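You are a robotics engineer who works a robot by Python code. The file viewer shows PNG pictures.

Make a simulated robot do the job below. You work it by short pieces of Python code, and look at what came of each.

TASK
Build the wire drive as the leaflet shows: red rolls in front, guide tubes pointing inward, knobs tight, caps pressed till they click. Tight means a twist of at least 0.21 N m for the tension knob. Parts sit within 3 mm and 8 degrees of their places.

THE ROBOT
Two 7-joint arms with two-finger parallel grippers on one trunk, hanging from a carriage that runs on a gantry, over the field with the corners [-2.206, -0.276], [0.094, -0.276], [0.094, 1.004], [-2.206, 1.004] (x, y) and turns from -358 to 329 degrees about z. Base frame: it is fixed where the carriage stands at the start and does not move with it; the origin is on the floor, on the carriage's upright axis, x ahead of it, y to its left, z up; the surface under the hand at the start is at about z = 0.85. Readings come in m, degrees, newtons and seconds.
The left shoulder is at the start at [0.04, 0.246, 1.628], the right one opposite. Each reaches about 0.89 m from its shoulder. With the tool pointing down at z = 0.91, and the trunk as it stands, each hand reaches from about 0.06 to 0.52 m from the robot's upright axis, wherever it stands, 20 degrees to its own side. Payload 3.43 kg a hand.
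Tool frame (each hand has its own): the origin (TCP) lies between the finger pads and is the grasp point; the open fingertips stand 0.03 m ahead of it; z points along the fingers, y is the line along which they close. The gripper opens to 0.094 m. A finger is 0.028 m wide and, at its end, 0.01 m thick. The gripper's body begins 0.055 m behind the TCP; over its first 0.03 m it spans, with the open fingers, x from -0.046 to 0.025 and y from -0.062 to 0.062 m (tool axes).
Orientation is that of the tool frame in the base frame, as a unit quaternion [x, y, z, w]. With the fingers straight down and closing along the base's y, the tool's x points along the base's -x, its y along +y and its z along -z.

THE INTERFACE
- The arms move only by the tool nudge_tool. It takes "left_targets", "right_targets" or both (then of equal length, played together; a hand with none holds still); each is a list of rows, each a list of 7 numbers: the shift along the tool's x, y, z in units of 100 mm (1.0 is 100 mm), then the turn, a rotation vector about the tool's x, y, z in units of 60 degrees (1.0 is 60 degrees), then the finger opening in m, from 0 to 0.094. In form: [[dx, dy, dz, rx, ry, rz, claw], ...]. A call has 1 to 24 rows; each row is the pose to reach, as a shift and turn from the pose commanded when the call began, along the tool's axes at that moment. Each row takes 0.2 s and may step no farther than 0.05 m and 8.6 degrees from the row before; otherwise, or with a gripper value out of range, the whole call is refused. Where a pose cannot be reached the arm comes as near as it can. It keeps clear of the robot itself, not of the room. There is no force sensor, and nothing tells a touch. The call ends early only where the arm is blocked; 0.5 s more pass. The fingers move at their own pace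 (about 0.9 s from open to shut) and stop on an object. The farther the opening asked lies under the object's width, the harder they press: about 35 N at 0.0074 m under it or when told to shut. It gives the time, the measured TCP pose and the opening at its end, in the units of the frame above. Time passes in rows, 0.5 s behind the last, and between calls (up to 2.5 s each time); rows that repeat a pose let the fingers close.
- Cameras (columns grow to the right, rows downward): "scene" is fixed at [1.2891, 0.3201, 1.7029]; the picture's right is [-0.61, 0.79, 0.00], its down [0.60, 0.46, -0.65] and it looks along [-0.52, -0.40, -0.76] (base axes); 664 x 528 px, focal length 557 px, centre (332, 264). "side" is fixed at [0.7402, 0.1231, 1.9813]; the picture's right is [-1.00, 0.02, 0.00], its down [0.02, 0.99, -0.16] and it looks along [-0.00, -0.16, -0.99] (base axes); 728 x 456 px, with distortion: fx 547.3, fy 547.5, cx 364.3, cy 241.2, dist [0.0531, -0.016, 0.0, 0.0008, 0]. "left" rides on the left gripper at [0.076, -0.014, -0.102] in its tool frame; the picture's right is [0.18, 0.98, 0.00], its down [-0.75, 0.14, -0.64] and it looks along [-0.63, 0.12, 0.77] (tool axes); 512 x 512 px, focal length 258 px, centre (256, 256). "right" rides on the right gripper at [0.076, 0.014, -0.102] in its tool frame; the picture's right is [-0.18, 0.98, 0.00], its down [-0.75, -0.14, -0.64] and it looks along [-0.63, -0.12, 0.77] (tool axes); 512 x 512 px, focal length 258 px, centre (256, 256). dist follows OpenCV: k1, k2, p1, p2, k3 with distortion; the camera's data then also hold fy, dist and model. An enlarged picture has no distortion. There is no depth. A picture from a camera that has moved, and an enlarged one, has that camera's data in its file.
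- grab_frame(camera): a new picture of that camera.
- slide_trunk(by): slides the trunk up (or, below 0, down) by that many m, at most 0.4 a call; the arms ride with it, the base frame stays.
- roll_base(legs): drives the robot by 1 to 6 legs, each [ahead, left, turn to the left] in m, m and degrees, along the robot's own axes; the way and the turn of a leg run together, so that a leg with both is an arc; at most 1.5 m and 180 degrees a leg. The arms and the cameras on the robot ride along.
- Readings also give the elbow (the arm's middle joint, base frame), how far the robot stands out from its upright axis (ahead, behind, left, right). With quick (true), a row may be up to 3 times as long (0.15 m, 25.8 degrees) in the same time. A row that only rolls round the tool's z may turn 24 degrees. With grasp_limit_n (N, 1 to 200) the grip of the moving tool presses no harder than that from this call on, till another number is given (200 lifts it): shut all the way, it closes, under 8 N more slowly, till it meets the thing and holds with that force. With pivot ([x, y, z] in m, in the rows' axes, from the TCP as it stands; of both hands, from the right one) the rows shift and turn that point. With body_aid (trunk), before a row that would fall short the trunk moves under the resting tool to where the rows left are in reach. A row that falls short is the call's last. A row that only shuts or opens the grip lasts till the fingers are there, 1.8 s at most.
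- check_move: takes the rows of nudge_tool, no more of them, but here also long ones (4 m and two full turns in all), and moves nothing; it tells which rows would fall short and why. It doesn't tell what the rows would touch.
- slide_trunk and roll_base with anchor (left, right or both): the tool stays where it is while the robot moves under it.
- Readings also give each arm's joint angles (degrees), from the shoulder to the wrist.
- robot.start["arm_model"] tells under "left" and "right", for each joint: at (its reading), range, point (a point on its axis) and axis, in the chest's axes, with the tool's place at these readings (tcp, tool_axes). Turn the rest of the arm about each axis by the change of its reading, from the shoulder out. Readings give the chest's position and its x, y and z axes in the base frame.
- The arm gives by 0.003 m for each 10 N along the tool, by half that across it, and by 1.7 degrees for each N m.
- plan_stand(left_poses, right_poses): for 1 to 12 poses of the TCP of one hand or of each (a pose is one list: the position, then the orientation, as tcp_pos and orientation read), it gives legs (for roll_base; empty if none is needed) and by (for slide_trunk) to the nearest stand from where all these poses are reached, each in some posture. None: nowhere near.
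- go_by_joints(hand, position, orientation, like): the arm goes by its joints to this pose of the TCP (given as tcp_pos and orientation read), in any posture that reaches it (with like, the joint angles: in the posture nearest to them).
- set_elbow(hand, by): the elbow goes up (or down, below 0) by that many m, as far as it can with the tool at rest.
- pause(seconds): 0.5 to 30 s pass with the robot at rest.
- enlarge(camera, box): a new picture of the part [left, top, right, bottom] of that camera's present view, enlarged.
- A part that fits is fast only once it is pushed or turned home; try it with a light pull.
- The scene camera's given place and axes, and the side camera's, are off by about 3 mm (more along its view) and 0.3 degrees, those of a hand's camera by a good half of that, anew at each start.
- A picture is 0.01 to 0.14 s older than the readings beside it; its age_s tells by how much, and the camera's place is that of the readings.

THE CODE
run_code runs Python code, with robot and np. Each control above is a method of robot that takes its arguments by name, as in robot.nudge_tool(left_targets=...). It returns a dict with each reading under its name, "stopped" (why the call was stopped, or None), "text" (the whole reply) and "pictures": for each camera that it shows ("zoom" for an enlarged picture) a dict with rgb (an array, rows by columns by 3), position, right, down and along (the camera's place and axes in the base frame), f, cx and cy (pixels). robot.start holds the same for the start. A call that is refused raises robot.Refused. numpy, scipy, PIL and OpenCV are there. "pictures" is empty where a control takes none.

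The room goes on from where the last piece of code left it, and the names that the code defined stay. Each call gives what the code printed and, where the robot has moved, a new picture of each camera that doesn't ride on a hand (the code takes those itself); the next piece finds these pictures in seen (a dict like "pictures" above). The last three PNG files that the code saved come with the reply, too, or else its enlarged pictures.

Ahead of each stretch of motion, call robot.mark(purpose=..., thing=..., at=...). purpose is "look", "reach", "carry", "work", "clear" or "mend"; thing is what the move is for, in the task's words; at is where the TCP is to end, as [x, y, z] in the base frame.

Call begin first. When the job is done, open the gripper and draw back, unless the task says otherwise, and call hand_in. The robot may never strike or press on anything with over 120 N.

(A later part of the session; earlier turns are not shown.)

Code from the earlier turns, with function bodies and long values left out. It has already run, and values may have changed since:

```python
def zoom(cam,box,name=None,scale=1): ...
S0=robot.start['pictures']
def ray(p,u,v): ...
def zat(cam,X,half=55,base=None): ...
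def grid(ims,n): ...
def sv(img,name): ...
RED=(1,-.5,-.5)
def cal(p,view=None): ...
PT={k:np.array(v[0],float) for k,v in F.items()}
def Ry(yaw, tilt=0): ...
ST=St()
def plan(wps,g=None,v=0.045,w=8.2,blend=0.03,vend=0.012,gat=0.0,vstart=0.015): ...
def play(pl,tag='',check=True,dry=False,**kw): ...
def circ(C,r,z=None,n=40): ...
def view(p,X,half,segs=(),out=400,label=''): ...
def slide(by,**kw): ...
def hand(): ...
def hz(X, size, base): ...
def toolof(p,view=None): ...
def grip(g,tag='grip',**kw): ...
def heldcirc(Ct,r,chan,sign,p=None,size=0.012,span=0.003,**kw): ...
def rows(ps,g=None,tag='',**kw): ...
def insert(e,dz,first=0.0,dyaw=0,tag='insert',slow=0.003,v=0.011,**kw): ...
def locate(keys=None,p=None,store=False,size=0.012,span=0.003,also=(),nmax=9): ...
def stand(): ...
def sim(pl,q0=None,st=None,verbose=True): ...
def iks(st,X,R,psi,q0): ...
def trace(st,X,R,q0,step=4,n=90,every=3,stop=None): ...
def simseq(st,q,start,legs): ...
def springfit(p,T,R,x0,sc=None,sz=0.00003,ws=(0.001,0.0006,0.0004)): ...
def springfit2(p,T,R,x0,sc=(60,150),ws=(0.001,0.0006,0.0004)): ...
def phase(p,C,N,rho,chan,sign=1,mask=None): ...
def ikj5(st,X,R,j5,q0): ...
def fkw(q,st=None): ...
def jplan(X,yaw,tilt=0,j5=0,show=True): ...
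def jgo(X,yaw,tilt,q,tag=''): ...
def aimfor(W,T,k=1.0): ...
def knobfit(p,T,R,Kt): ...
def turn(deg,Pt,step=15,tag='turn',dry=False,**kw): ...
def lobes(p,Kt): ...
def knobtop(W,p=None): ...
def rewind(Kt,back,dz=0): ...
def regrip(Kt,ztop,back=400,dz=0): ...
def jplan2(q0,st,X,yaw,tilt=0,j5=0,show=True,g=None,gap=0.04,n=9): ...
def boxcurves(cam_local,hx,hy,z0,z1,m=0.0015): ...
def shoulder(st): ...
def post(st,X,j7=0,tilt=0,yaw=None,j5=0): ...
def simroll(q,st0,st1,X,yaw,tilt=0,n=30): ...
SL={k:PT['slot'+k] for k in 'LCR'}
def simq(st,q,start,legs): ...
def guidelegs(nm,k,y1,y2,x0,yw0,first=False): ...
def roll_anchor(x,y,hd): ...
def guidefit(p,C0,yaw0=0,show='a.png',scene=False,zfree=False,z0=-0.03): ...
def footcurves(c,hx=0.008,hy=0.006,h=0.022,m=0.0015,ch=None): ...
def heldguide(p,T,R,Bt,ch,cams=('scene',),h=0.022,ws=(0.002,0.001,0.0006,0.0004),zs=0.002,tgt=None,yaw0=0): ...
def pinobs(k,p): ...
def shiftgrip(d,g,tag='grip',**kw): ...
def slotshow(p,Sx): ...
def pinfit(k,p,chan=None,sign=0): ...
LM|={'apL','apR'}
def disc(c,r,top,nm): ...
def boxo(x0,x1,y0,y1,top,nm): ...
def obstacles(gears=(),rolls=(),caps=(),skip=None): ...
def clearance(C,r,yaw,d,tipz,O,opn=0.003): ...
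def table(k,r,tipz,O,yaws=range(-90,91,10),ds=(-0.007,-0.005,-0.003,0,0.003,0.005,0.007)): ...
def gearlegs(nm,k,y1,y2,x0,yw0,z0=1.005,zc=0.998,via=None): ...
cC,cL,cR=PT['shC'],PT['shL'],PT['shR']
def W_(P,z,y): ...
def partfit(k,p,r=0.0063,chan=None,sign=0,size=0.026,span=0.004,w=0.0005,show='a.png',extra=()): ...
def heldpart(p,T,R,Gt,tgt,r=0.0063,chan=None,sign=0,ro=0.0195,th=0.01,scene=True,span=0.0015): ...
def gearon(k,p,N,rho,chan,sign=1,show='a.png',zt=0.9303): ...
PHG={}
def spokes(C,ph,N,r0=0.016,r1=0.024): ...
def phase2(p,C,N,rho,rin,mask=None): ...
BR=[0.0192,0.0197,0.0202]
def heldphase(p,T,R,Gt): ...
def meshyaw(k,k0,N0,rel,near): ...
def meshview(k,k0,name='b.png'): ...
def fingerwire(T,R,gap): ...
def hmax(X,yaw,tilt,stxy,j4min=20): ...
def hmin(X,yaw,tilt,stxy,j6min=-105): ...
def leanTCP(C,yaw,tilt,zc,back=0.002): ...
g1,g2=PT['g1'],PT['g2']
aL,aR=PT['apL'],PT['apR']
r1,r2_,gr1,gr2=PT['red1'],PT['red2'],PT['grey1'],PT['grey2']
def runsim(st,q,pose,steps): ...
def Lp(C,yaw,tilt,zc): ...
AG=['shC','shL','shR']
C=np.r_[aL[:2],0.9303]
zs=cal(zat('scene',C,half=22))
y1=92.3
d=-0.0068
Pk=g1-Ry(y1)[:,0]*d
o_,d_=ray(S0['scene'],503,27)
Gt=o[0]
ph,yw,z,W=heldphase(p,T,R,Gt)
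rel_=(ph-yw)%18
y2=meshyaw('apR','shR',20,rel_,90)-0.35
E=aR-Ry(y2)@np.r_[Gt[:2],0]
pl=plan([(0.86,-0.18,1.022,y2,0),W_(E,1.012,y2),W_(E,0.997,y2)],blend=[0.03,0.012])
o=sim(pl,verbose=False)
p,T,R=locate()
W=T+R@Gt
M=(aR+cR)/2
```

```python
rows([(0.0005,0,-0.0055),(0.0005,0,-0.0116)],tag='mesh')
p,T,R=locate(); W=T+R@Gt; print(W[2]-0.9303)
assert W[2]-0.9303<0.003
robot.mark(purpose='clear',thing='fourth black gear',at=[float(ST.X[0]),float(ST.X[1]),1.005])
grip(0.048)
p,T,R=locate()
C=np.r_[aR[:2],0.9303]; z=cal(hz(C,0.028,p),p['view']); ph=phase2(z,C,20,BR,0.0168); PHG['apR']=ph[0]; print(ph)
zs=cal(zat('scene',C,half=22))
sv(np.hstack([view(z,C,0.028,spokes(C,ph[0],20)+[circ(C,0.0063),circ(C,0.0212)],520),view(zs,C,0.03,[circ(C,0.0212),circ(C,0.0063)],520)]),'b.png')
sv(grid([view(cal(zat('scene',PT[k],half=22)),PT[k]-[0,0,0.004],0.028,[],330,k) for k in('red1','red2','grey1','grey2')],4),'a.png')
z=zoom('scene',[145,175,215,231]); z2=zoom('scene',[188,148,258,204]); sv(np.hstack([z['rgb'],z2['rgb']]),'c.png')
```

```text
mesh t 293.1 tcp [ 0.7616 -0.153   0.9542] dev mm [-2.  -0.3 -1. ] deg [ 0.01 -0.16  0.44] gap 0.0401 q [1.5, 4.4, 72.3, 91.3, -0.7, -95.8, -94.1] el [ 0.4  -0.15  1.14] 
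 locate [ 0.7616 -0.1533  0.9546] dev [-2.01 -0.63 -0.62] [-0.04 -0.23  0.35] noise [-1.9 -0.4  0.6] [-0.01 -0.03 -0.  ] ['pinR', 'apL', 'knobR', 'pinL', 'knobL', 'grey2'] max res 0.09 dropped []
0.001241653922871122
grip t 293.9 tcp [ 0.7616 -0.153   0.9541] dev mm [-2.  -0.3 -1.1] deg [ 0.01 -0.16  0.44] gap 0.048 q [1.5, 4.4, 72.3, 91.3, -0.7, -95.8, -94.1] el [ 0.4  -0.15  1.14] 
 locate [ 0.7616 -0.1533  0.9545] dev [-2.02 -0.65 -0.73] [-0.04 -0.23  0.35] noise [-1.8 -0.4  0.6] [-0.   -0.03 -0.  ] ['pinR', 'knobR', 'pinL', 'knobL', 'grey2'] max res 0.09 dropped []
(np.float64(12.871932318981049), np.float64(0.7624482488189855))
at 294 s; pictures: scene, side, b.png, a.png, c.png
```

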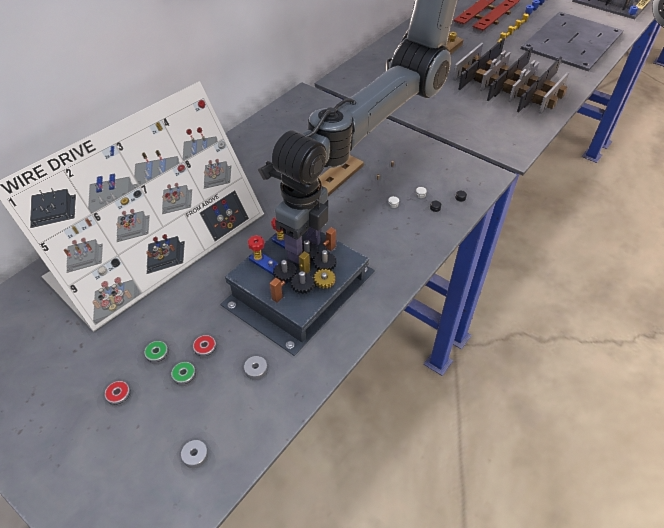

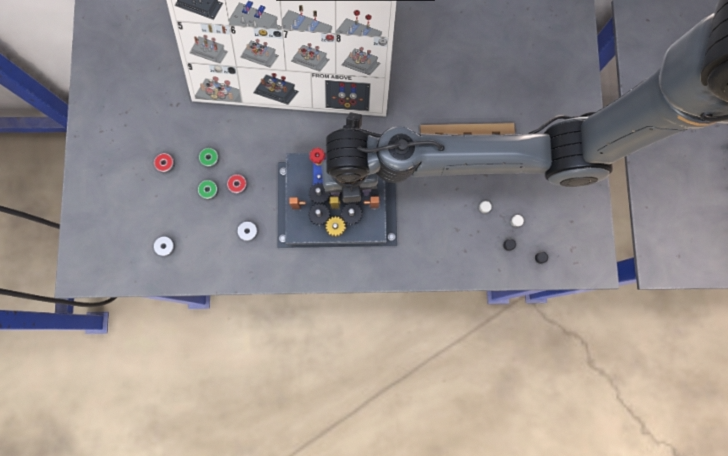

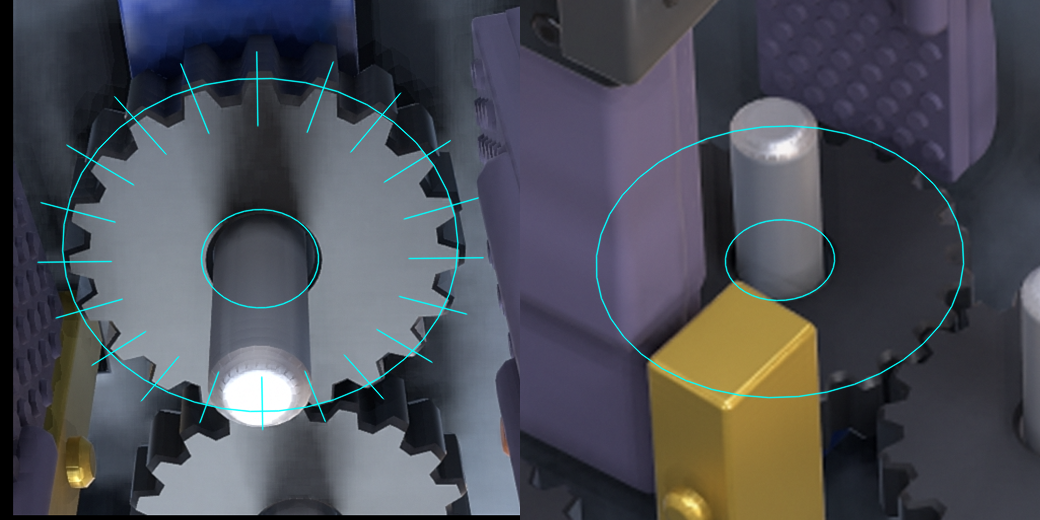

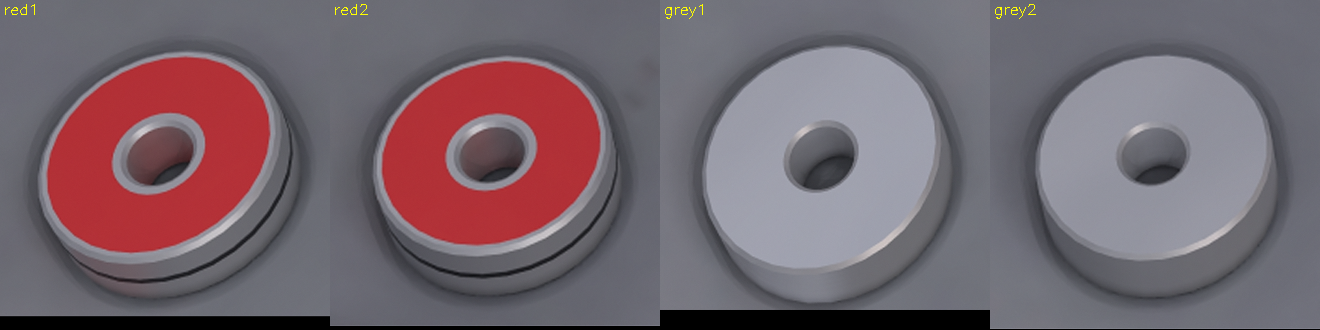

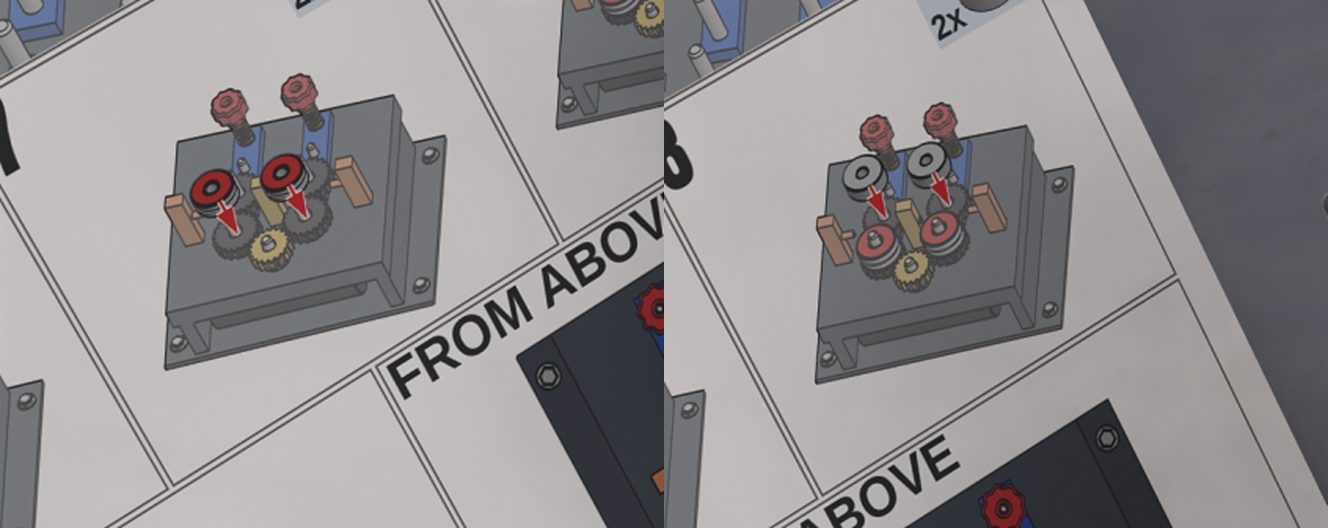

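```python
def sd_cyl(P,c,r,z0,z1):
    d=np.c_[np.hypot(P[:,0]-c[0],P[:,1]-c[1])-r,abs(P[:,2]-(z0+z1)/2)-(z1-z0)/2]; return np.linalg.norm(np.maximum(d,0),axis=1)+np.minimum(d.max(1),0)
def sd_box(P,lo,hi):
    lo=np.array(lo);hi=np.array(hi); d=abs(P-(lo+hi)/2)-(hi-lo)/2; return np.linalg.norm(np.maximum(d,0),axis=1)+np.minimum(d.max(1),0)
def world(rolls=(),caps=(),loose=(),table=True):
    O={'plate':lambda P:sd_box(P,[.693,-.236,.85],[.893,-.05,.9123])}
    if table: O['table']=lambda P:P[:,2]-0.8506
    cy=lambda c,r,z0,z1:(lambda P:sd_cyl(P,c,r,z0,z1)); bx=lambda a,b:(lambda P:sd_box(P,a,b))
    for k in('shL','shR','apL','apR'): O[k]=cy(PT[k],0.005,0.92,0.9538); O['gear'+k]=cy(PT[k],0.022,0.92,0.9303)
    O['shC']=cy(cC,0.005,0.92,0.9385); O['gearC']=cy(cC,0.02,0.92,0.9303); y=SL['C'][1]
    for k in 'LR': O['pin'+k]=cy(PT['pin'+k],0.004,0.92,0.9305); O['knob'+k]=cy(PT['stud'+k],0.0147,0.94,0.9665)
    for k in 'LCR': s=SL[k]; O['guide'+k]=bx([s[0]-.0087,y-.0067,.9],[s[0]+.0087,y+.0067,.958])
    O['nub']=bx([.782,y-.0033,.932],[.804,y+.0033,.938]);O['tubeR']=bx([.72,y-.0033,.932],[.7365,y+.0033,.938]);O['tubeL']=bx([.8495,y-.0033,.932],[.866,y+.0033,.938])
    for k in rolls: O['roll'+k]=cy(PT[k],0.0205,0.93,0.9445)
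    for k in caps: O['cap'+k]=cy(PT[k],0.0125,0.944,0.962)
    for k in loose: O[k]=cy(PT[k],0.0125 if k in('w1','w2','k1','k2') else 0.02,0.85,0.868 if k in('w1','w2','k1','k2') else 0.8646)
    return O
def boxpts(lo,hi,s=0.002):
    ax=[np.linspace(a,b,max(2,int(np.ceil((b-a)/s))+1)) for a,b in zip(lo,hi)]; G_=np.stack(np.meshgrid(*ax,indexing='ij'),-1); m=np.zeros(G_.shape[:3],bool); m[[0,-1]]=1;m[:,[0,-1]]=1;m[:,:,[0,-1]]=1; return G_[m]
_HP={}
def handpts(gap):
    k=round(gap,4)
    if k not in _HP:
        h=gap/2; f=np.vstack([boxpts([-.0138,h,0],[.0138,h+.010,.030]),boxpts([-.014,h,-.055],[.014,h+.015,.001])])
        _HP[k]={'finger':np.vstack([f,f*[1,-1,1]]),'body':np.vstack([boxpts([-.046,-.062,-.085],[.025,.062,-.055],.006),boxpts([-.05,-.06,-.24],[.05,.06,-.085],.01)]),'cam':boxpts([.058,-.012,-.14],[.108,.038,-.088],.006)}
    return _HP[k]
def clear3(pose,gap,O,n=3):
    R_=Ry(pose[3],pose[4]); out=[]
    for part,P in handpts(gap).items():
        Pw=P@R_.T+pose[:3]
        for k,f in O.items(): out.append((round(f(Pw).min()*1000,1),part,k))
    return sorted(out)[:n]
def Lq(C,yaw,tilt,zc,back=0.002): return np.r_[leanTCP(C,yaw,tilt,zc,back),yaw,tilt]
for t,b in((25,0.005),(30,0.004),(35,0.003)):
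    for yw in(-8,0,8): print('shL',t,yw,clear3(Lq(cL,yw,t,0.934,b),0.045,world(),4))
for zc in(0.934,0.937):
    for yw in(-8,0,8): print('shR',zc,yw,clear3(Lq(cR,yw,45,zc),0.045,world(['shL']),4))
for zc in(0.946,0.948):
    for yw in(-8,0,8): print('apR',zc,yw,clear3(Lq(aR,yw,45,zc),0.045,world(['shL','shR']),4))
L=['grn1','grn2','grey1','grey2']
print('red2',clear3(Lq(r2_,0,30,0.853,0.004),0.056,world(loose=L+['red1'],table=False),4))
print('red1',clear3(Lq(r1,-5,45,0.853),0.056,world(loose=L,table=False),4))
print('grey1',clear3(Lq(gr1,6,45,0.853),0.056,world(loose=['grn1','grn2','grey2'],table=False),4))
```

```text
shL 25 -8 [(np.float64(2.4), 'finger', 'guideC'), (np.float64(3.6), 'finger', 'gearapL'), (np.float64(3.7), 'finger', 'gearshL'), (np.float64(4.6), 'finger', 'apL')]
shL 25 0 [(np.float64(3.6), 'finger', 'gearapL'), (np.float64(3.7), 'finger', 'gearshL'), (np.float64(5.0), 'finger', 'apL'), (np.float64(5.9), 'finger', 'guideC')]
shL 25 8 [(np.float64(3.6), 'finger', 'gearapL'), (np.float64(3.7), 'finger', 'gearshL'), (np.float64(4.5), 'finger', 'apL'), (np.float64(4.7), 'finger', 'gearC')]
shL 30 -8 [(np.float64(0.9), 'finger', 'guideC'), (np.float64(3.6), 'finger', 'gearapL'), (np.float64(3.7), 'finger', 'gearshL'), (np.float64(4.6), 'finger', 'apL')]
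shL 30 0 [(np.float64(3.6), 'finger', 'gearapL'), (np.float64(3.7), 'finger', 'gearshL'), (np.float64(4.2), 'finger', 'guideC'), (np.float64(5.0), 'finger', 'apL')]
shL 30 8 [(np.float64(3.6), 'finger', 'gearapL'), (np.float64(3.7), 'finger', 'gearshL'), (np.float64(4.5), 'finger', 'apL'), (np.float64(5.4), 'finger', 'gearC')]
shL 35 -8 [(np.float64(-0.5), 'finger', 'guideC'), (np.float64(3.5), 'finger', 'gearapL'), (np.float64(3.6), 'finger', 'gearshL'), (np.float64(4.6), 'finger', 'apL')]
shL 35 0 [(np.float64(2.4), 'finger', 'guideC'), (np.float64(3.5), 'finger', 'gearapL'), (np.float64(3.6), 'finger', 'gearshL'), (np.float64(5.0), 'finger', 'apL')]
shL 35 8 [(np.float64(3.5), 'finger', 'gearapL'), (np.float64(3.6), 'finger', 'gearshL'), (np.float64(4.5), 'finger', 'apL'), (np.float64(5.1), 'finger', 'guideC')]
shR 0.934 -8 [(np.float64(3.5), 'finger', 'gearapR'), (np.float64(3.5), 'finger', 'gearshR'), (np.float64(3.8), 'finger', 'apR'), (np.float64(4.5), 'finger', 'guideR')]
shR 0.934 0 [(np.float64(3.5), 'finger', 'gearapR'), (np.float64(3.5), 'finger', 'gearshR'), (np.float64(4.3), 'finger', 'apR'), (np.float64(6.0), 'finger', 'guideC')]
shR 0.934 8 [(np.float64(1.9), 'finger', 'guideC'), (np.float64(3.5), 'finger', 'gearapR'), (np.float64(3.5), 'finger', 'gearshR'), (np.float64(4.0), 'finger', 'apR')]
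shR 0.937 -8 [(np.float64(3.8), 'finger', 'apR'), (np.float64(6.5), 'finger', 'gearapR'), (np.float64(6.5), 'finger', 'gearshR'), (np.float64(6.6), 'finger', 'guideR')]
shR 0.937 0 [(np.float64(4.3), 'finger', 'apR'), (np.float64(6.0), 'finger', 'guideC'), (np.float64(6.5), 'finger', 'gearapR'), (np.float64(6.5), 'finger', 'gearshR')]
shR 0.937 8 [(np.float64(1.9), 'finger', 'guideC'), (np.float64(4.0), 'finger', 'apR'), (np.float64(6.5), 'finger', 'gearapR'), (np.float64(6.5), 'finger', 'gearshR')]
apR 0.946 -8 [(np.float64(1.3), 'finger', 'rollshR'), (np.float64(3.8), 'finger', 'shR'), (np.float64(6.1), 'finger', 'guideC'), (np.float64(15.5), 'finger', 'gearapR')]
apR 0.946 0 [(np.float64(1.3), 'finger', 'rollshR'), (np.float64(4.3), 'finger', 'shR'), (np.float64(9.0), 'finger', 'guideC'), (np.float64(15.3), 'finger', 'pinR')]
apR 0.946 8 [(np.float64(1.3), 'finger', 'rollshR'), (np.float64(4.0), 'finger', 'shR'), (np.float64(11.3), 'finger', 'guideC'), (np.float64(13.4), 'finger', 'guideR')]
apR 0.948 -8 [(np.float64(3.3), 'finger', 'rollshR'), (np.float64(3.8), 'finger', 'shR'), (np.float64(7.5), 'finger', 'guideC'), (np.float64(17.5), 'finger', 'apR')]
apR 0.948 0 [(np.float64(3.3), 'finger', 'rollshR'), (np.float64(4.3), 'finger', 'shR'), (np.float64(10.4), 'finger', 'guideC'), (np.float64(17.3), 'finger', 'pinR')]
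apR 0.948 8 [(np.float64(3.3), 'finger', 'rollshR'), (np.float64(4.1), 'finger', 'shR'), (np.float64(12.7), 'finger', 'guideC'), (np.float64(14.8), 'finger', 'guideR')]
red2 [(np.float64(-4.4), 'cam', 'plate'), (np.float64(-0.6), 'cam', 'gearapL'), (np.float64(1.1), 'cam', 'knobL'), (np.float64(2.1), 'cam', 'apL')]
red1 [(np.float64(29.5), 'cam', 'grn2'), (np.float64(32.8), 'cam', 'grn1'), (np.float64(40.4), 'body', 'grn1'), (np.float64(41.0), 'body', 'grn2')]
grey1 [(np.float64(5.0), 'cam', 'grey2'), (np.float64(53.0), 'body', 'grn2'), (np.float64(61.4), 'body', 'grey2'), (np.float64(64.4), 'cam', 'plate')]
at 294 s; pictures: none, as the robot has not moved
```

```python
def boxwire(T,R,lo,hi):
    c=[[x,y,z] for x in(lo[0],hi[0]) for y in(lo[1],hi[1]) for z in(lo[2],hi[2])]; c=np.array(c)@R.T+T
    return [c[[a,b]] for a in range(8) for b in range(a+1,8) if bin(a^b).count('1')==1]
Cc=T+R@[0.076,0.014,-0.11]
sv(np.hstack([view(cal(zat(c,Cc,half=55)),Cc,0.06,boxwire(T,R,[.058,-.012,-.14],[.108,.038,-.088]),600) for c in('scene','side')]),'a.png')
```

```text
at 294 s; pictures: a.png
```

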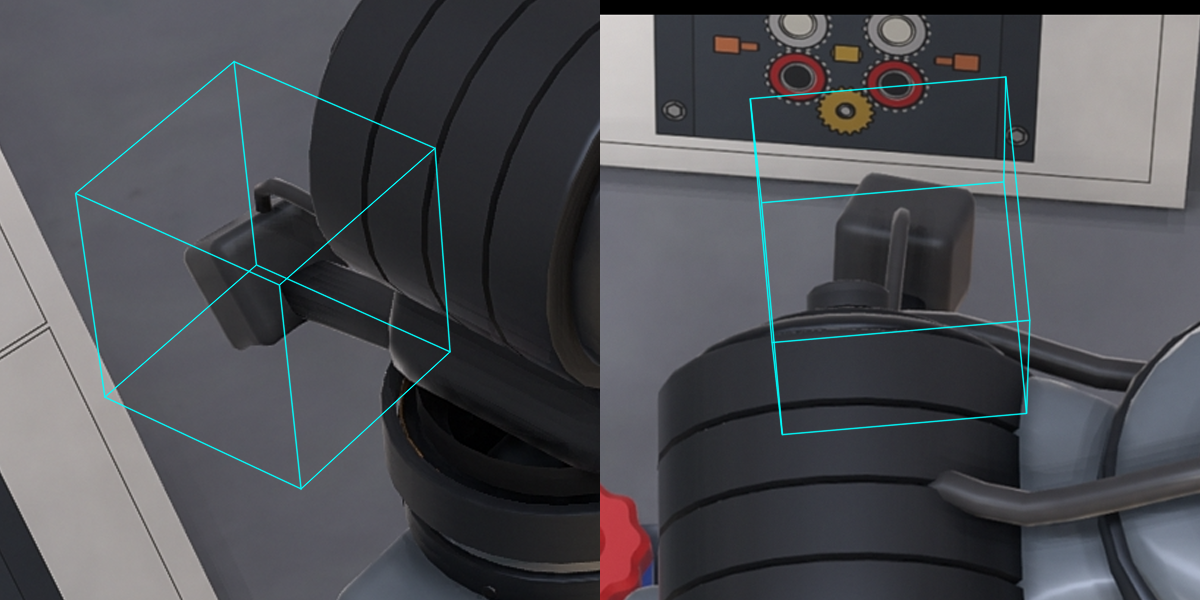

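```python
def campts():
    al=np.array([-0.63,-0.12,0.77]);dn=np.array([-0.75,-0.14,-0.64]);rt=np.array([-0.18,0.98,0]); b=boxpts([-.014,-.014,-.024],[.014,.014,.002],.004)
    return np.vstack([np.array([0.076,0.014,-0.102])+b[:,:1]*rt+b[:,1:2]*dn+b[:,2:]*al,boxpts([.03,-.01,-.128],[.08,.025,-.108],.005)])
_hp0=handpts; _HP.clear()
def handpts(gap):
    d=_hp0(gap); d['cam']=campts(); return d
q0=np.array(ST.r['right_joint angles'])
st,q,pose=runsim(stand(),q0,list(ST.X)+[ST.yaw,0],[('to red2',[W_(ST.X,1.008,ST.yaw),(0.88,-0.17,1.05,90,0),W_(r2_,1.10,90)]),('slide',-0.184),('down',[W_(r2_,0.8866,90)]),('slide',0.164),
  ('put shL',[(0.89,-0.12,1.03,90,0),W_(cL,1.015,90),W_(cL,0.971,90)]),('lift',[W_(cL,1.005,90),(0.87,-0.12,1.04,85,0)])])
for j5 in(0,-8):
    X1=Lq(r1,-5,45,0.853+0.025+0.245); qj=jplan2(q,st,X1[:3],-5,45,j5,g=np.array([23,60,66,25,0,-40,-2.]),n=7)
    s2,q2,p2=runsim(st,qj,X1,[('slide',-0.245),('down',[Lp(r1,-5,45,0.853)]),('slide',0.20),('put shR',[Lp(cR,0,45,0.99),Lp(cR,0,45,0.935)]),
    ('to grey1',[Lp(cR,0,45,0.985),Lp(gr1,6,45,0.878+0.185)]),('slide',-0.185),('down',[Lp(gr1,6,45,0.853)]),('slide',0.185),
    ('put apR',[Lp(aR,0,45,0.99),Lp(aR,0,45,0.948)]),('lift',[Lp(aR,0,45,0.99)])])
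```

```text
to red2   9 [ 22.  55.  64.  33.  -1. -91. -92.] margin j6 9 err 0.0 el [ 0.64 -0.17  1.32] el min y,z -0.17 1.14 
   slide -> chest 1.288 tcp z 0.916
down      2 [ 23.  56.  62.  25.  -1. -85. -92.] margin j4 23 err 0.0 el [ 0.65 -0.17  1.14] el min y,z -0.17 1.14 
   slide -> chest 1.452 tcp z 1.051
put shL   7 [  7.  15.  65.  82.   3. -99. -86.] margin j6 10 err 0.0 el [ 0.47 -0.14  1.14] el min y,z -0.16 1.14 
lift      4 [  10.   24.   65.   80.    4. -106.  -84.] margin j6 9 err 0.0 el [ 0.52 -0.14  1.16] el min y,z -0.14 1.14 
goal [ 21.  58.  67.  30.   0. -46.  -2.] 0.0 margin 28.0
   [ 0.87 -0.12  1.04] tip z 1.01 lean 0.0 [ 0.52 -0.14  1.16]
   [ 0.928 -0.133  1.047] tip z 1.012 lean 8.0 [ 0.54 -0.15  1.18]
   [ 0.981 -0.148  1.059] tip z 1.021 lean 15.0 [ 0.57 -0.15  1.2 ]
   [ 1.03  -0.166  1.076] tip z 1.037 lean 23.0 [ 0.6  -0.16  1.23]
   [ 1.074 -0.187  1.099] tip z 1.059 lean 30.0 [ 0.62 -0.16  1.26]
   [ 1.111 -0.209  1.125] tip z 1.088 lean 38.0 [ 0.63 -0.17  1.28]
   [ 1.142 -0.234  1.154] tip z 1.123 lean 45.0 [ 0.65 -0.18  1.31]
   slide -> chest 1.207 tcp z 0.909
down      2 [ 22.  60.  66.  23.  -0. -40.  -2.] margin j4 20 err 0.0 el [ 0.65 -0.18  1.08] el min y,z -0.18 1.07 
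   slide -> chest 1.407 tcp z 1.084
put shR   12 [-15. -14.  52. 118.  18. -54.   1.] margin j2 9 err 0.0 el [ 0.27 -0.2   1.08] el min y,z -0.2 1.07 
to grey1  12 [ 35.  50.  49.  32.   2. -45.  -2.] margin j2 10 err 0.0 el [ 0.64 -0.11  1.26] el min y,z -0.2 1.07 
   slide -> chest 1.222 tcp z 0.909
down      2 [ 37.  52.  48.  25.   2. -40.  -2.] margin j4 22 err 0.0 el [ 0.65 -0.11  1.08] el min y,z -0.11 1.08 
   slide -> chest 1.407 tcp z 1.069
put apR   12 [ -8. -18.  68. 121.   2. -56.   1.] margin j2 4 err 0.0 el [ 0.25 -0.16  1.08] el min y,z -0.16 1.07 
lift      3 [ -8. -17.  68. 126.   2. -63.   0.] margin j2 4 err 0.0 el [ 0.26 -0.16  1.08] el min y,z -0.16 1.08 
goal [ 16.  60.  63.  29.  -8. -45.  11.] 0.0 margin 27.0
   [ 0.87 -0.12  1.04] tip z 1.01 lean 0.0 [ 0.52 -0.14  1.16]
   [ 0.928 -0.136  1.045] tip z 1.011 lean 8.0 [ 0.54 -0.15  1.18]
   [ 0.981 -0.153  1.057] tip z 1.019 lean 16.0 [ 0.57 -0.16  1.2 ]
   [ 1.03  -0.171  1.074] tip z 1.034 lean 23.0 [ 0.6  -0.17  1.23]
   [ 1.074 -0.191  1.096] tip z 1.056 lean 31.0 [ 0.62 -0.18  1.26]
   [ 1.111 -0.212  1.123] tip z 1.086 lean 38.0 [ 0.63 -0.19  1.29]
   [ 1.142 -0.234  1.154] tip z 1.123 lean 45.0 [ 0.65 -0.2   1.32]
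   slide -> chest 1.207 tcp z 0.909
down      2 [ 18.  62.  61.  22.  -7. -39.  10.] margin j4 19 err 0.0 el [ 0.65 -0.19  1.08] el min y,z -0.2 1.08 
   slide -> chest 1.407 tcp z 1.084
put shR   12 [-29.  -1.  39. 118.  20. -57.  22.] margin j4 20 err 0.0 el [ 0.31 -0.29  1.1 ] el min y,z -0.3 1.08 
to grey1  12 [ 31.  54.  42.  31.  -7. -45.  14.] margin j4 21 err 0.0 el [ 0.65 -0.13  1.26] el min y,z -0.3 1.08 
   slide -> chest 1.222 tcp z 0.909
down      2 [ 34.  54.  40.  24.  -6. -39.  13.] margin j4 22 err 0.0 el [ 0.65 -0.13  1.08] el min y,z -0.13 1.08 
   slide -> chest 1.407 tcp z 1.069
put apR   12 [-27.  -8.  52. 121.   4. -56.  23.] margin j2 15 err 0.0 el [ 0.28 -0.28  1.1 ] el min y,z -0.28 1.08 
lift      3 [-26.  -8.  56. 126.  -1. -63.  26.] margin j2 15 err 0.0 el [ 0.28 -0.27  1.09] el min y,z -0.28 1.09
at 294 s; pictures: none, as the robot has not moved
```

```python
ST.X=ST.X+[-0.0012,0,-0.0006]
y1=90; d=0.006; Pk=r2_-Ry(y1)[:,0]*d
robot.mark(purpose='reach',thing='red roll',at=[float(Pk[0]),float(Pk[1]),0.8866])
pl=plan([W_(ST.X,1.012,ST.yaw),(0.88,-0.165,1.055,91,0),W_(Pk,1.10,y1)],g=0.051,gat=0.4,blend=[0.014,0.03])
o=sim(pl,verbose=False); print(len(pl),o[-1][0].round(0),min(a[2] for a in o),any(a[4] for a in o)); print([a[0][:3].round(3).tolist() for a in pl[:4]])
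play(pl,'over red2')
slide(-0.186)
LM.add('apR')
p,T,R=locate()
c,Ct,z=partfit('red2',p,r=0.0183,chan=RED,sign=-1); print(R.T@(r2_-T)*1000)
print(clear3(np.r_[Pk[:2],0.8866,y1,0],0.051,world(loose=['grn1','grn2','grey2'],table=False)))
sv(p['rgb'],'b.png')
```

```text
9 [ 22.  54.  63.  34.  -1. -91. -92.] 9.280293688424166 False
[[0.762, -0.153, 0.977], [0.77, -0.153, 1.014], [0.809, -0.158, 1.029], [0.848, -0.162, 1.043]]
over red2 t 296.2 tcp [ 1.0034 -0.1799  1.1019] dev mm [1.2 1.3 1.9] deg [-0.08 -0.08  0.32] gap 0.051 q [22.2, 54.1, 63.2, 34.1, -2.9, -91.1, -90.2] el [ 0.64 -0.16  1.32] 
slide t 299.1 tcp [ 1.0036 -0.181   0.9155] dev mm [1.4 0.2 1.5] deg [-0.16 -0.16  0.32] gap 0.051 q [22.6, 53.8, 62.6, 34.1, 1.3, -90.9, -93.9] el [ 0.64 -0.16  1.13] 
chest [0.0933, -0.1139, 1.2886] [0.0929, -0.1128, 71.9] [-0.439, 0.342] [0.069, 0.5277, 0.8569]
 locate [ 1.0027 -0.1804  0.916 ] dev [0.46 0.74 1.99] [-0.1  -0.21  0.27] noise [-0.3  0.4  0.6] [ 0.01  0.01 -0.02] ['red2', 'grn1'] max res 0.02 dropped []
  red2 seen at [ 1.0025 -0.1879  0.8643] r 18.16 e 0.022 in tool [ 6.94  0.74 51.09]
[ 6.641   0.6864 51.6792]
[(np.float64(5.0), 'finger', 'grn2'), (np.float64(36.5), 'finger', 'grn1'), (np.float64(55.6), 'body', 'plate')]
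at 299 s; pictures: scene, side, a.png, b.png
```

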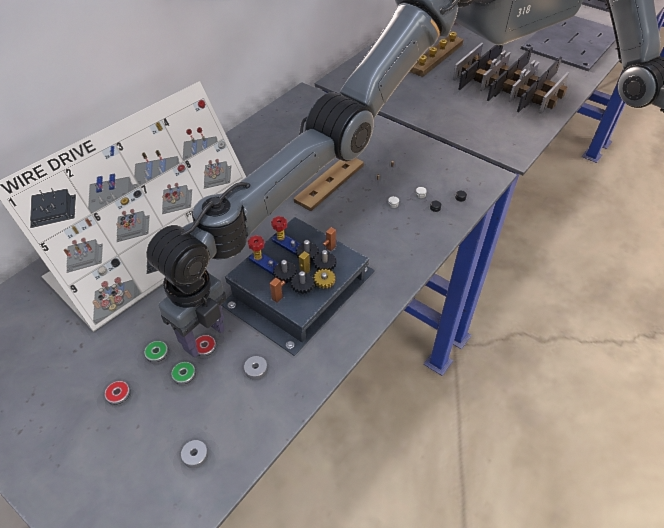

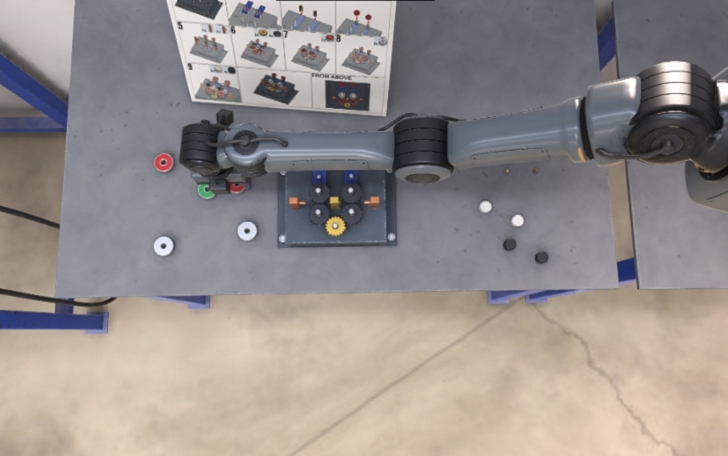

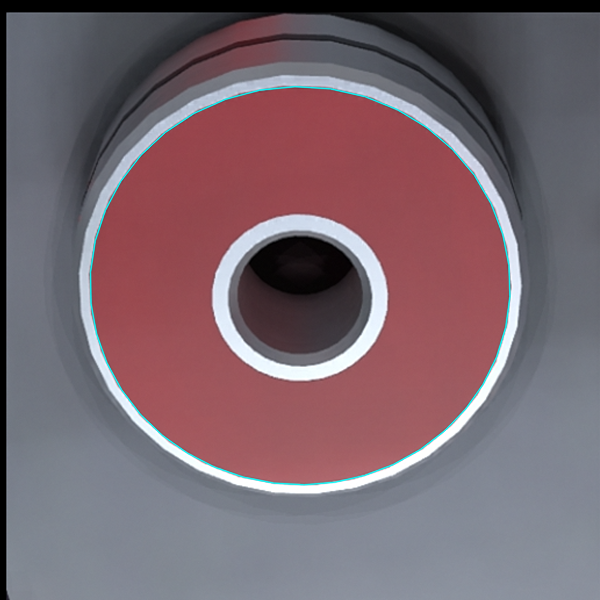

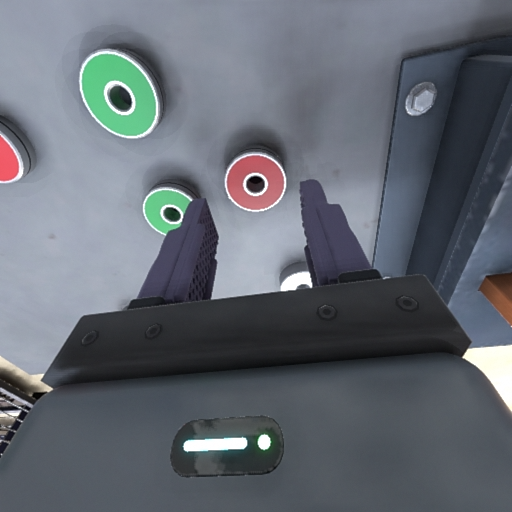

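```python
play(plan([(ST.X[0]-0.0006,ST.X[1]-0.0004,0.8853,y1,0)]),'at red2')
p,T,R=locate(keys=['red2','grn1'])
c,Ct,z=partfit('red2',p,r=0.0183,chan=RED,sign=-1); Gt=R.T@(r2_-T); print(Gt*1000)
```

```text
at red2 t 300.0 tcp [ 1.0032 -0.1801  0.885 ] dev mm [ 1.6  1.5 -0.3] deg [-0.16 -0.16  0.32] gap 0.051 q [23.7, 55.1, 61.8, 26.7, 0.6, -84.9, -93.4] el [ 0.64 -0.17  1.13] 
 locate [ 1.0019 -0.1808  0.8863] dev [0.23 0.79 0.99] [-0.07 -0.21  0.28] noise [-1.2  0.2  0.7] [ 0.01  0.02 -0.03] ['red2', 'grn1'] max res 0.03 dropped []
  red2 seen at [ 1.0033 -0.1878  0.8643] r 18.1 e 0.021 in tool [ 6.8  -0.17 21.24]
[ 6.3677 -0.2616 21.9753]
at 300 s; pictures: scene, side, a.png
```

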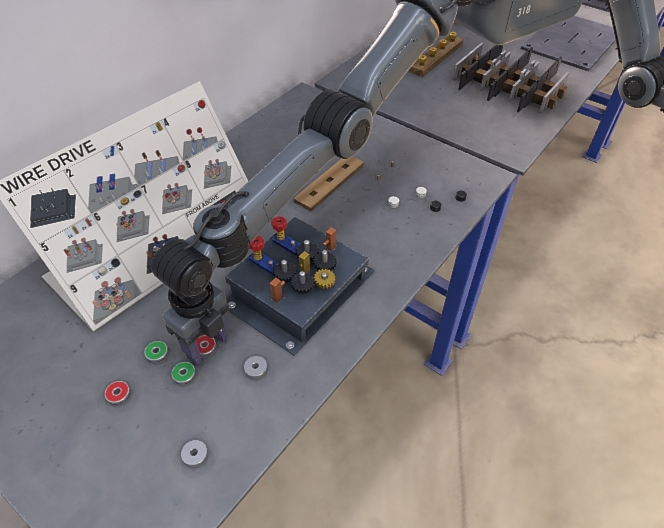

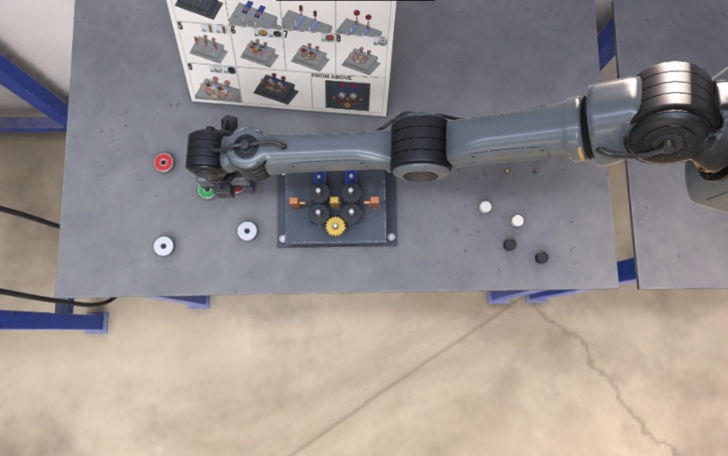

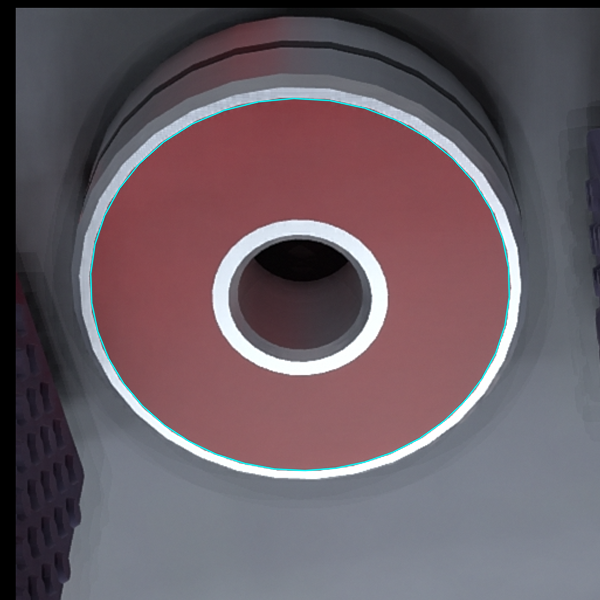

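```python
grip(0.034)
LM.discard('red2')
p=hand(); o=heldcirc(Gt*[1,0,1],0.0076,RED,1,p,span=0.002,w=0.0005); Gt=o[0]; print(Gt*1000,o[1])
y2=90; E=cL-Ry(y2)@np.r_[Gt[:2],0]
robot.mark(purpose='carry',thing='red roll',at=[float(E[0]),float(E[1]),0.971])
slide(0.164)
pl=plan([(0.88,-0.118,1.022,y2,0),W_(E,1.014,y2),W_(E,1.0,y2)],blend=[0.03,0.012])
o=sim(pl,verbose=False); print(len(pl),o[-1][0].round(0),min(a[2] for a in o),any(a[4] for a in o))
assert not any(a[4] for a in o) and min(a[2] for a in o)>5
play(pl,'over shL')
LM.discard('shL')
p,T,R=locate()
Gt2,Bm=heldpart(p,T,R,Gt,cL,r=0.0076,chan=RED,sign=1,ro=0.02,th=0.014)
print(clear3(np.r_[E[:2],0.971,y2,0],0.046,world(),5))
```

```text
grip t 300.9 tcp [ 1.0032 -0.1805  0.8848] dev mm [ 1.6  1.1 -0.5] deg [-0.   -0.16  0.32] gap 0.0383 q [23.8, 55.3, 61.8, 26.4, 0.6, -84.8, -93.4] el [ 0.65 -0.16  1.14] 
[ 5.5243 -0.0873 21.9753] 0.007686192775793858
slide t 303.5 tcp [ 1.0021 -0.1827  1.0481] dev mm [ 0.5 -1.1 -1.2] deg [-0.   -0.16  0.32] gap 0.0383 q [23.3, 55.0, 62.3, 27.4, -0.1, -85.4, -92.8] el [ 0.64 -0.17  1.3 ] 
chest [0.0948, -0.1139, 1.4495] [0.0928, -0.1128, 71.9] [-0.603, 0.178] [0.0693, 0.5274, 1.0201]
7 [   7.   16.   63.   86.    5. -104.  -87.] 9.616584261854086 False
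over shL t 305.3 tcp [ 0.8243 -0.0986  0.9983] dev mm [-0.6  0.5 -1.7] deg [-0.08 -0.08  0.32] gap 0.0383 q [6.7, 15.6, 63.8, 86.6, 2.9, -103.4, -86.0] el [ 0.46 -0.14  1.14] 
 locate [ 0.8239 -0.0992  0.9987] dev [-0.96 -0.08 -1.34] [-0.1  -0.14  0.22] noise [-1.6 -0.9  0.6] [-0.03  0.04 -0.09] ['apL', 'shR', 'apR', 'pinL', 'grey2'] max res 0.03 dropped []
 in tool [ 5.52 -0.09 21.98] r 7.69 bottom [ 0.8241 -0.1048  0.9627] to target [-0.85 -0.14 10.44]
[(np.float64(2.5), 'finger', 'shC'), (np.float64(6.0), 'finger', 'guideC'), (np.float64(7.4), 'finger', 'guideL'), (np.float64(9.9), 'finger', 'nub'), (np.float64(9.9), 'finger', 'tubeL')]
at 305 s; pictures: scene, side, a.png
```

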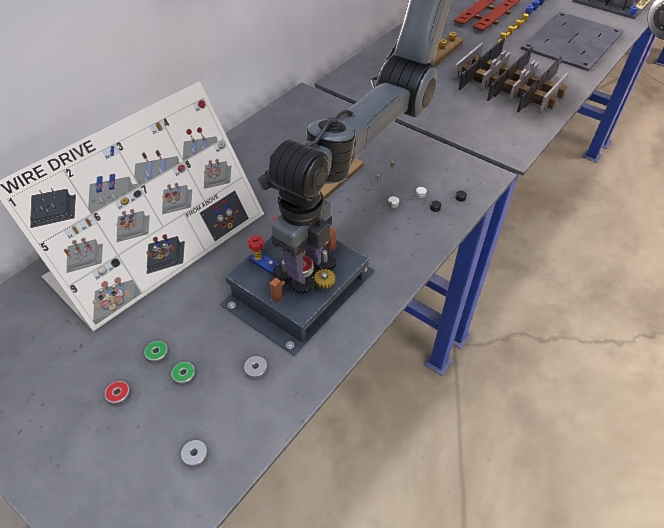

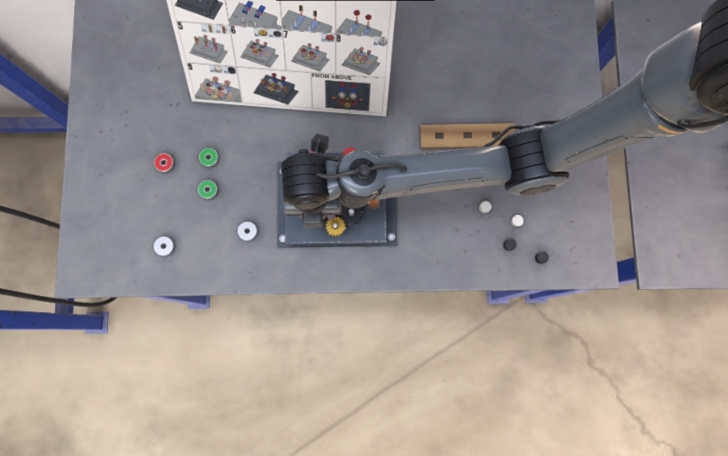

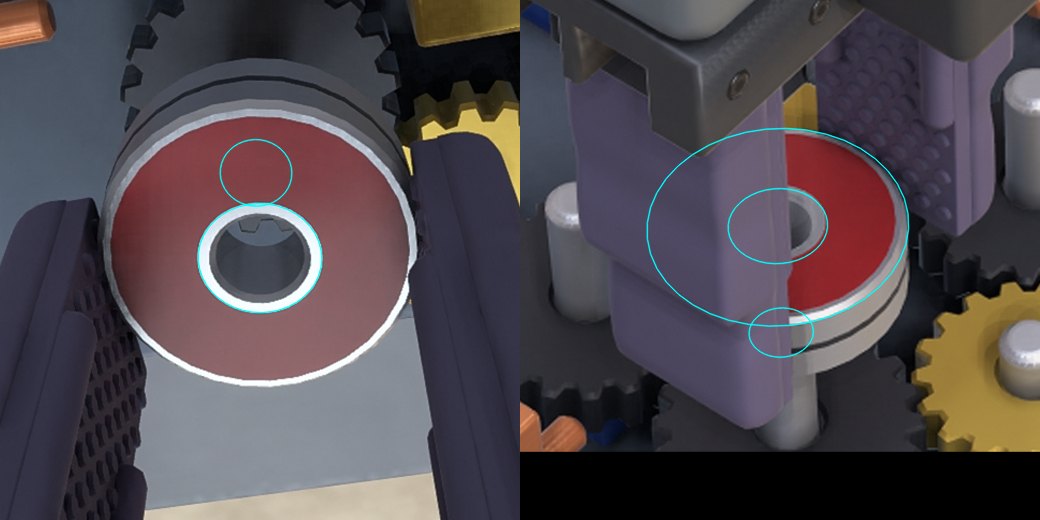

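```python
insert([0.0007,0.0001],0.0275,first=0.004,slow=0.004,v=0.008)
p,T,R=locate(); W=T+R@Gt; print((W-cL)*1000,W[2]-0.9443)
assert W[2]-0.9443<0.0065
robot.mark(purpose='clear',thing='red roll',at=[float(ST.X[0]),float(ST.X[1]),1.005])
grip(0.046)
p,T,R=locate()
def rollon(k,p,r=0.0076,name='a.png'):
    C=np.r_[PT[k][:2],0.9443]; z=cal(hz(C,0.028,p),p['view']); zs=cal(zat('scene',C,half=22))
    sv(np.hstack([view(z,C,0.028,[circ(C,r),circ(C,0.0191)],520),view(zs,C,0.03,[circ(C,0.0191),circ(C,r)],520)]),name)
rollon('shL',p)
```

```text
insert t 306.9 tcp [ 0.8256 -0.1004  0.9704] dev mm [ 0.  -1.4 -2.1] deg [-0.08 -0.08  0.32] gap 0.0383 q [6.8, 15.2, 64.1, 82.8, 2.6, -99.3, -86.0] el [ 0.47 -0.14  1.13] 
 locate [ 0.8253 -0.0993  0.9724] dev [-0.26 -0.24 -0.12] [-0.02 -0.07  0.23] noise [-0.7 -0.2 -1. ] [-0.03 -0.02 -0.09] ['apL', 'shR', 'apR', 'pinL', 'grey2'] max res 0.05 dropped []
[ 0.4919 -0.1484 -1.852 ] 0.006103621506498902
grip t 307.7 tcp [ 0.8257 -0.1004  0.9705] dev mm [ 0.1 -1.4 -2. ] deg [-0.08 -0.08  0.32] gap 0.0465 q [6.8, 15.2, 64.1, 82.8, 2.6, -99.3, -86.0] el [ 0.46 -0.14  1.13] 
 locate [ 0.8254 -0.0993  0.9724] dev [-0.18 -0.21 -0.07] [-0.01 -0.11  0.22] noise [-0.7 -0.2 -1. ] [-0.03 -0.02 -0.09] ['apL', 'shR', 'apR', 'pinL', 'grey2'] max res 0.05 dropped []
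at 308 s; pictures: scene, side, a.png
```

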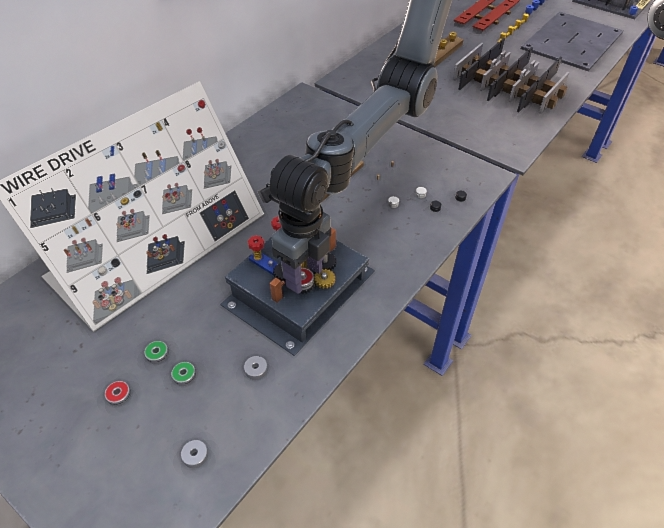

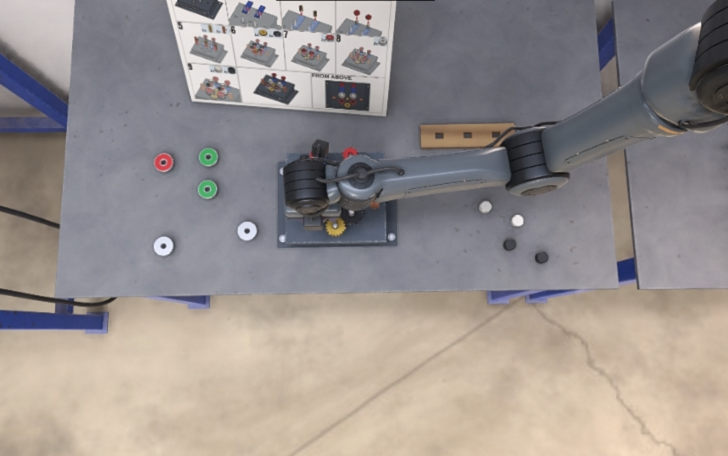

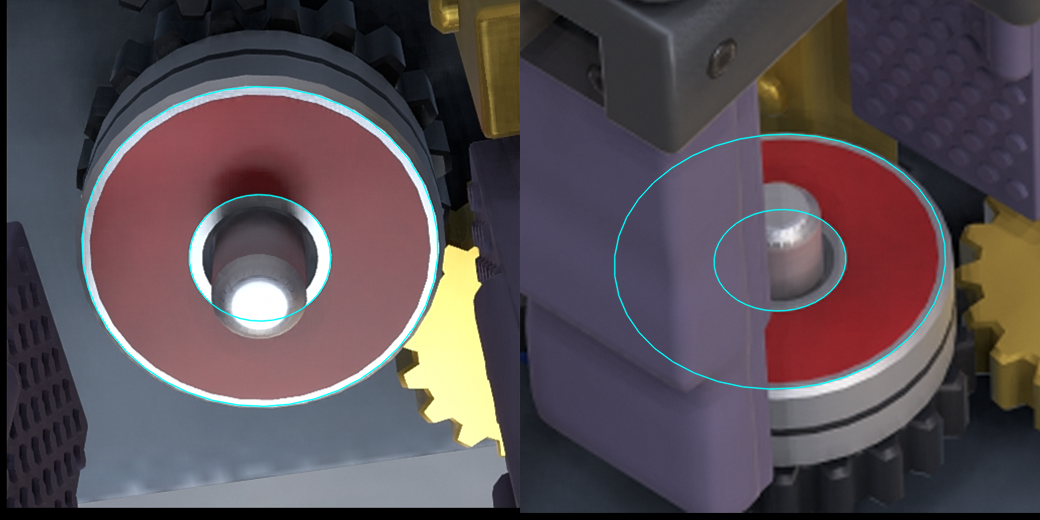

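```python
play(plan([W_(ST.X,1.008,90),(0.865,-0.11,1.04,86,0)],g=0.057,gat=0.6,blend=0.012,vend=0.03),'lift')
PR1=Lq(r1,-5,45,0.853,0.001)
robot.mark(purpose='reach',thing='second red roll',at=[float(v) for v in PR1[:3]])
X1=PR1[:3]+[0,0,0.027+0.243]
qj=jplan2(ST.r['right_joint angles'],stand(),X1,-5,45,-8,g=np.array([16,60,63,29,-8,-45,11.]),n=5)
jgo(X1,-5,45,qj,'over red1')
slide(-0.243)
LM.add('shL')
p,T,R=locate(keys=['red1'])
sv(p['rgb'],'b.png')
c,Ct,z=partfit('red1',p,r=0.0182,chan=RED,sign=-1,span=0.006)
zs=cal(zat('scene',r1+[-0.02,0,0.02],half=50)); sv(view(zs,r1+[-0.02,0,0.02],0.07,fingerwire(T,R,0.057)+[circ(r1,0.0182)],700),'c.png')
```

```text
lift t 308.8 tcp [ 0.8651 -0.1097  1.0413] dev mm [0.1 0.3 1.3] deg [-0.09 -0.24  0.19] gap 0.0573 q [9.7, 23.1, 64.4, 82.0, 3.0, -106.7, -83.8] el [ 0.51 -0.14  1.16] 
goal [ 16.  61.  63.  29.  -8. -45.  11.] 0.0 margin 27.0
   [ 0.864 -0.11   1.041] tip z 1.011 lean 0.0 [ 0.51 -0.14  1.16]
   [ 0.952 -0.135  1.05 ] tip z 1.014 lean 12.0 [ 0.56 -0.15  1.19]
   [ 1.03  -0.165  1.073] tip z 1.033 lean 23.0 [ 0.59 -0.17  1.22]
   [ 1.094 -0.198  1.109] tip z 1.069 lean 34.0 [ 0.63 -0.18  1.27]
   [ 1.143 -0.234  1.154] tip z 1.123 lean 45.0 [ 0.65 -0.2   1.32]
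over red1 t 311.4 tcp [ 1.1432 -0.2331  1.1534] dev mm [ 0.3  0.7 -0.4] deg [ 0.05  0.18 -0.19] gap 0.0573 q [16.1, 60.4, 63.1, 29.5, -7.6, -45.7, 10.9] el [ 0.65 -0.2   1.32] 
slide t 314.8 tcp [ 1.1427 -0.2346  0.9113] dev mm [-0.2 -0.8  0.5] deg [-0.11  0.04 -0.13] gap 0.0573 q [15.5, 60.2, 63.3, 29.8, -7.9, -45.5, 11.2] el [ 0.65 -0.2   1.07] 
chest [0.0932, -0.1113, 1.2079] [0.0929, -0.1128, 71.9] [-0.36, 0.421] [0.0693, 0.5279, 0.7777]
 locate [ 1.143  -0.2345  0.9118] dev [ 0.12 -0.63  1.01] [-0.05  0.05 -0.09] noise [-0.1  0.1 -0.3] [0. 0. 0.] ['red1'] max res 0.0 dropped []
  red1 seen at [ 1.1563 -0.2352  0.8643] r 18.21 e 0.036 in tool [24.46  0.61 43.07]
at 315 s; pictures: scene, side, b.png, a.png, c.png
```

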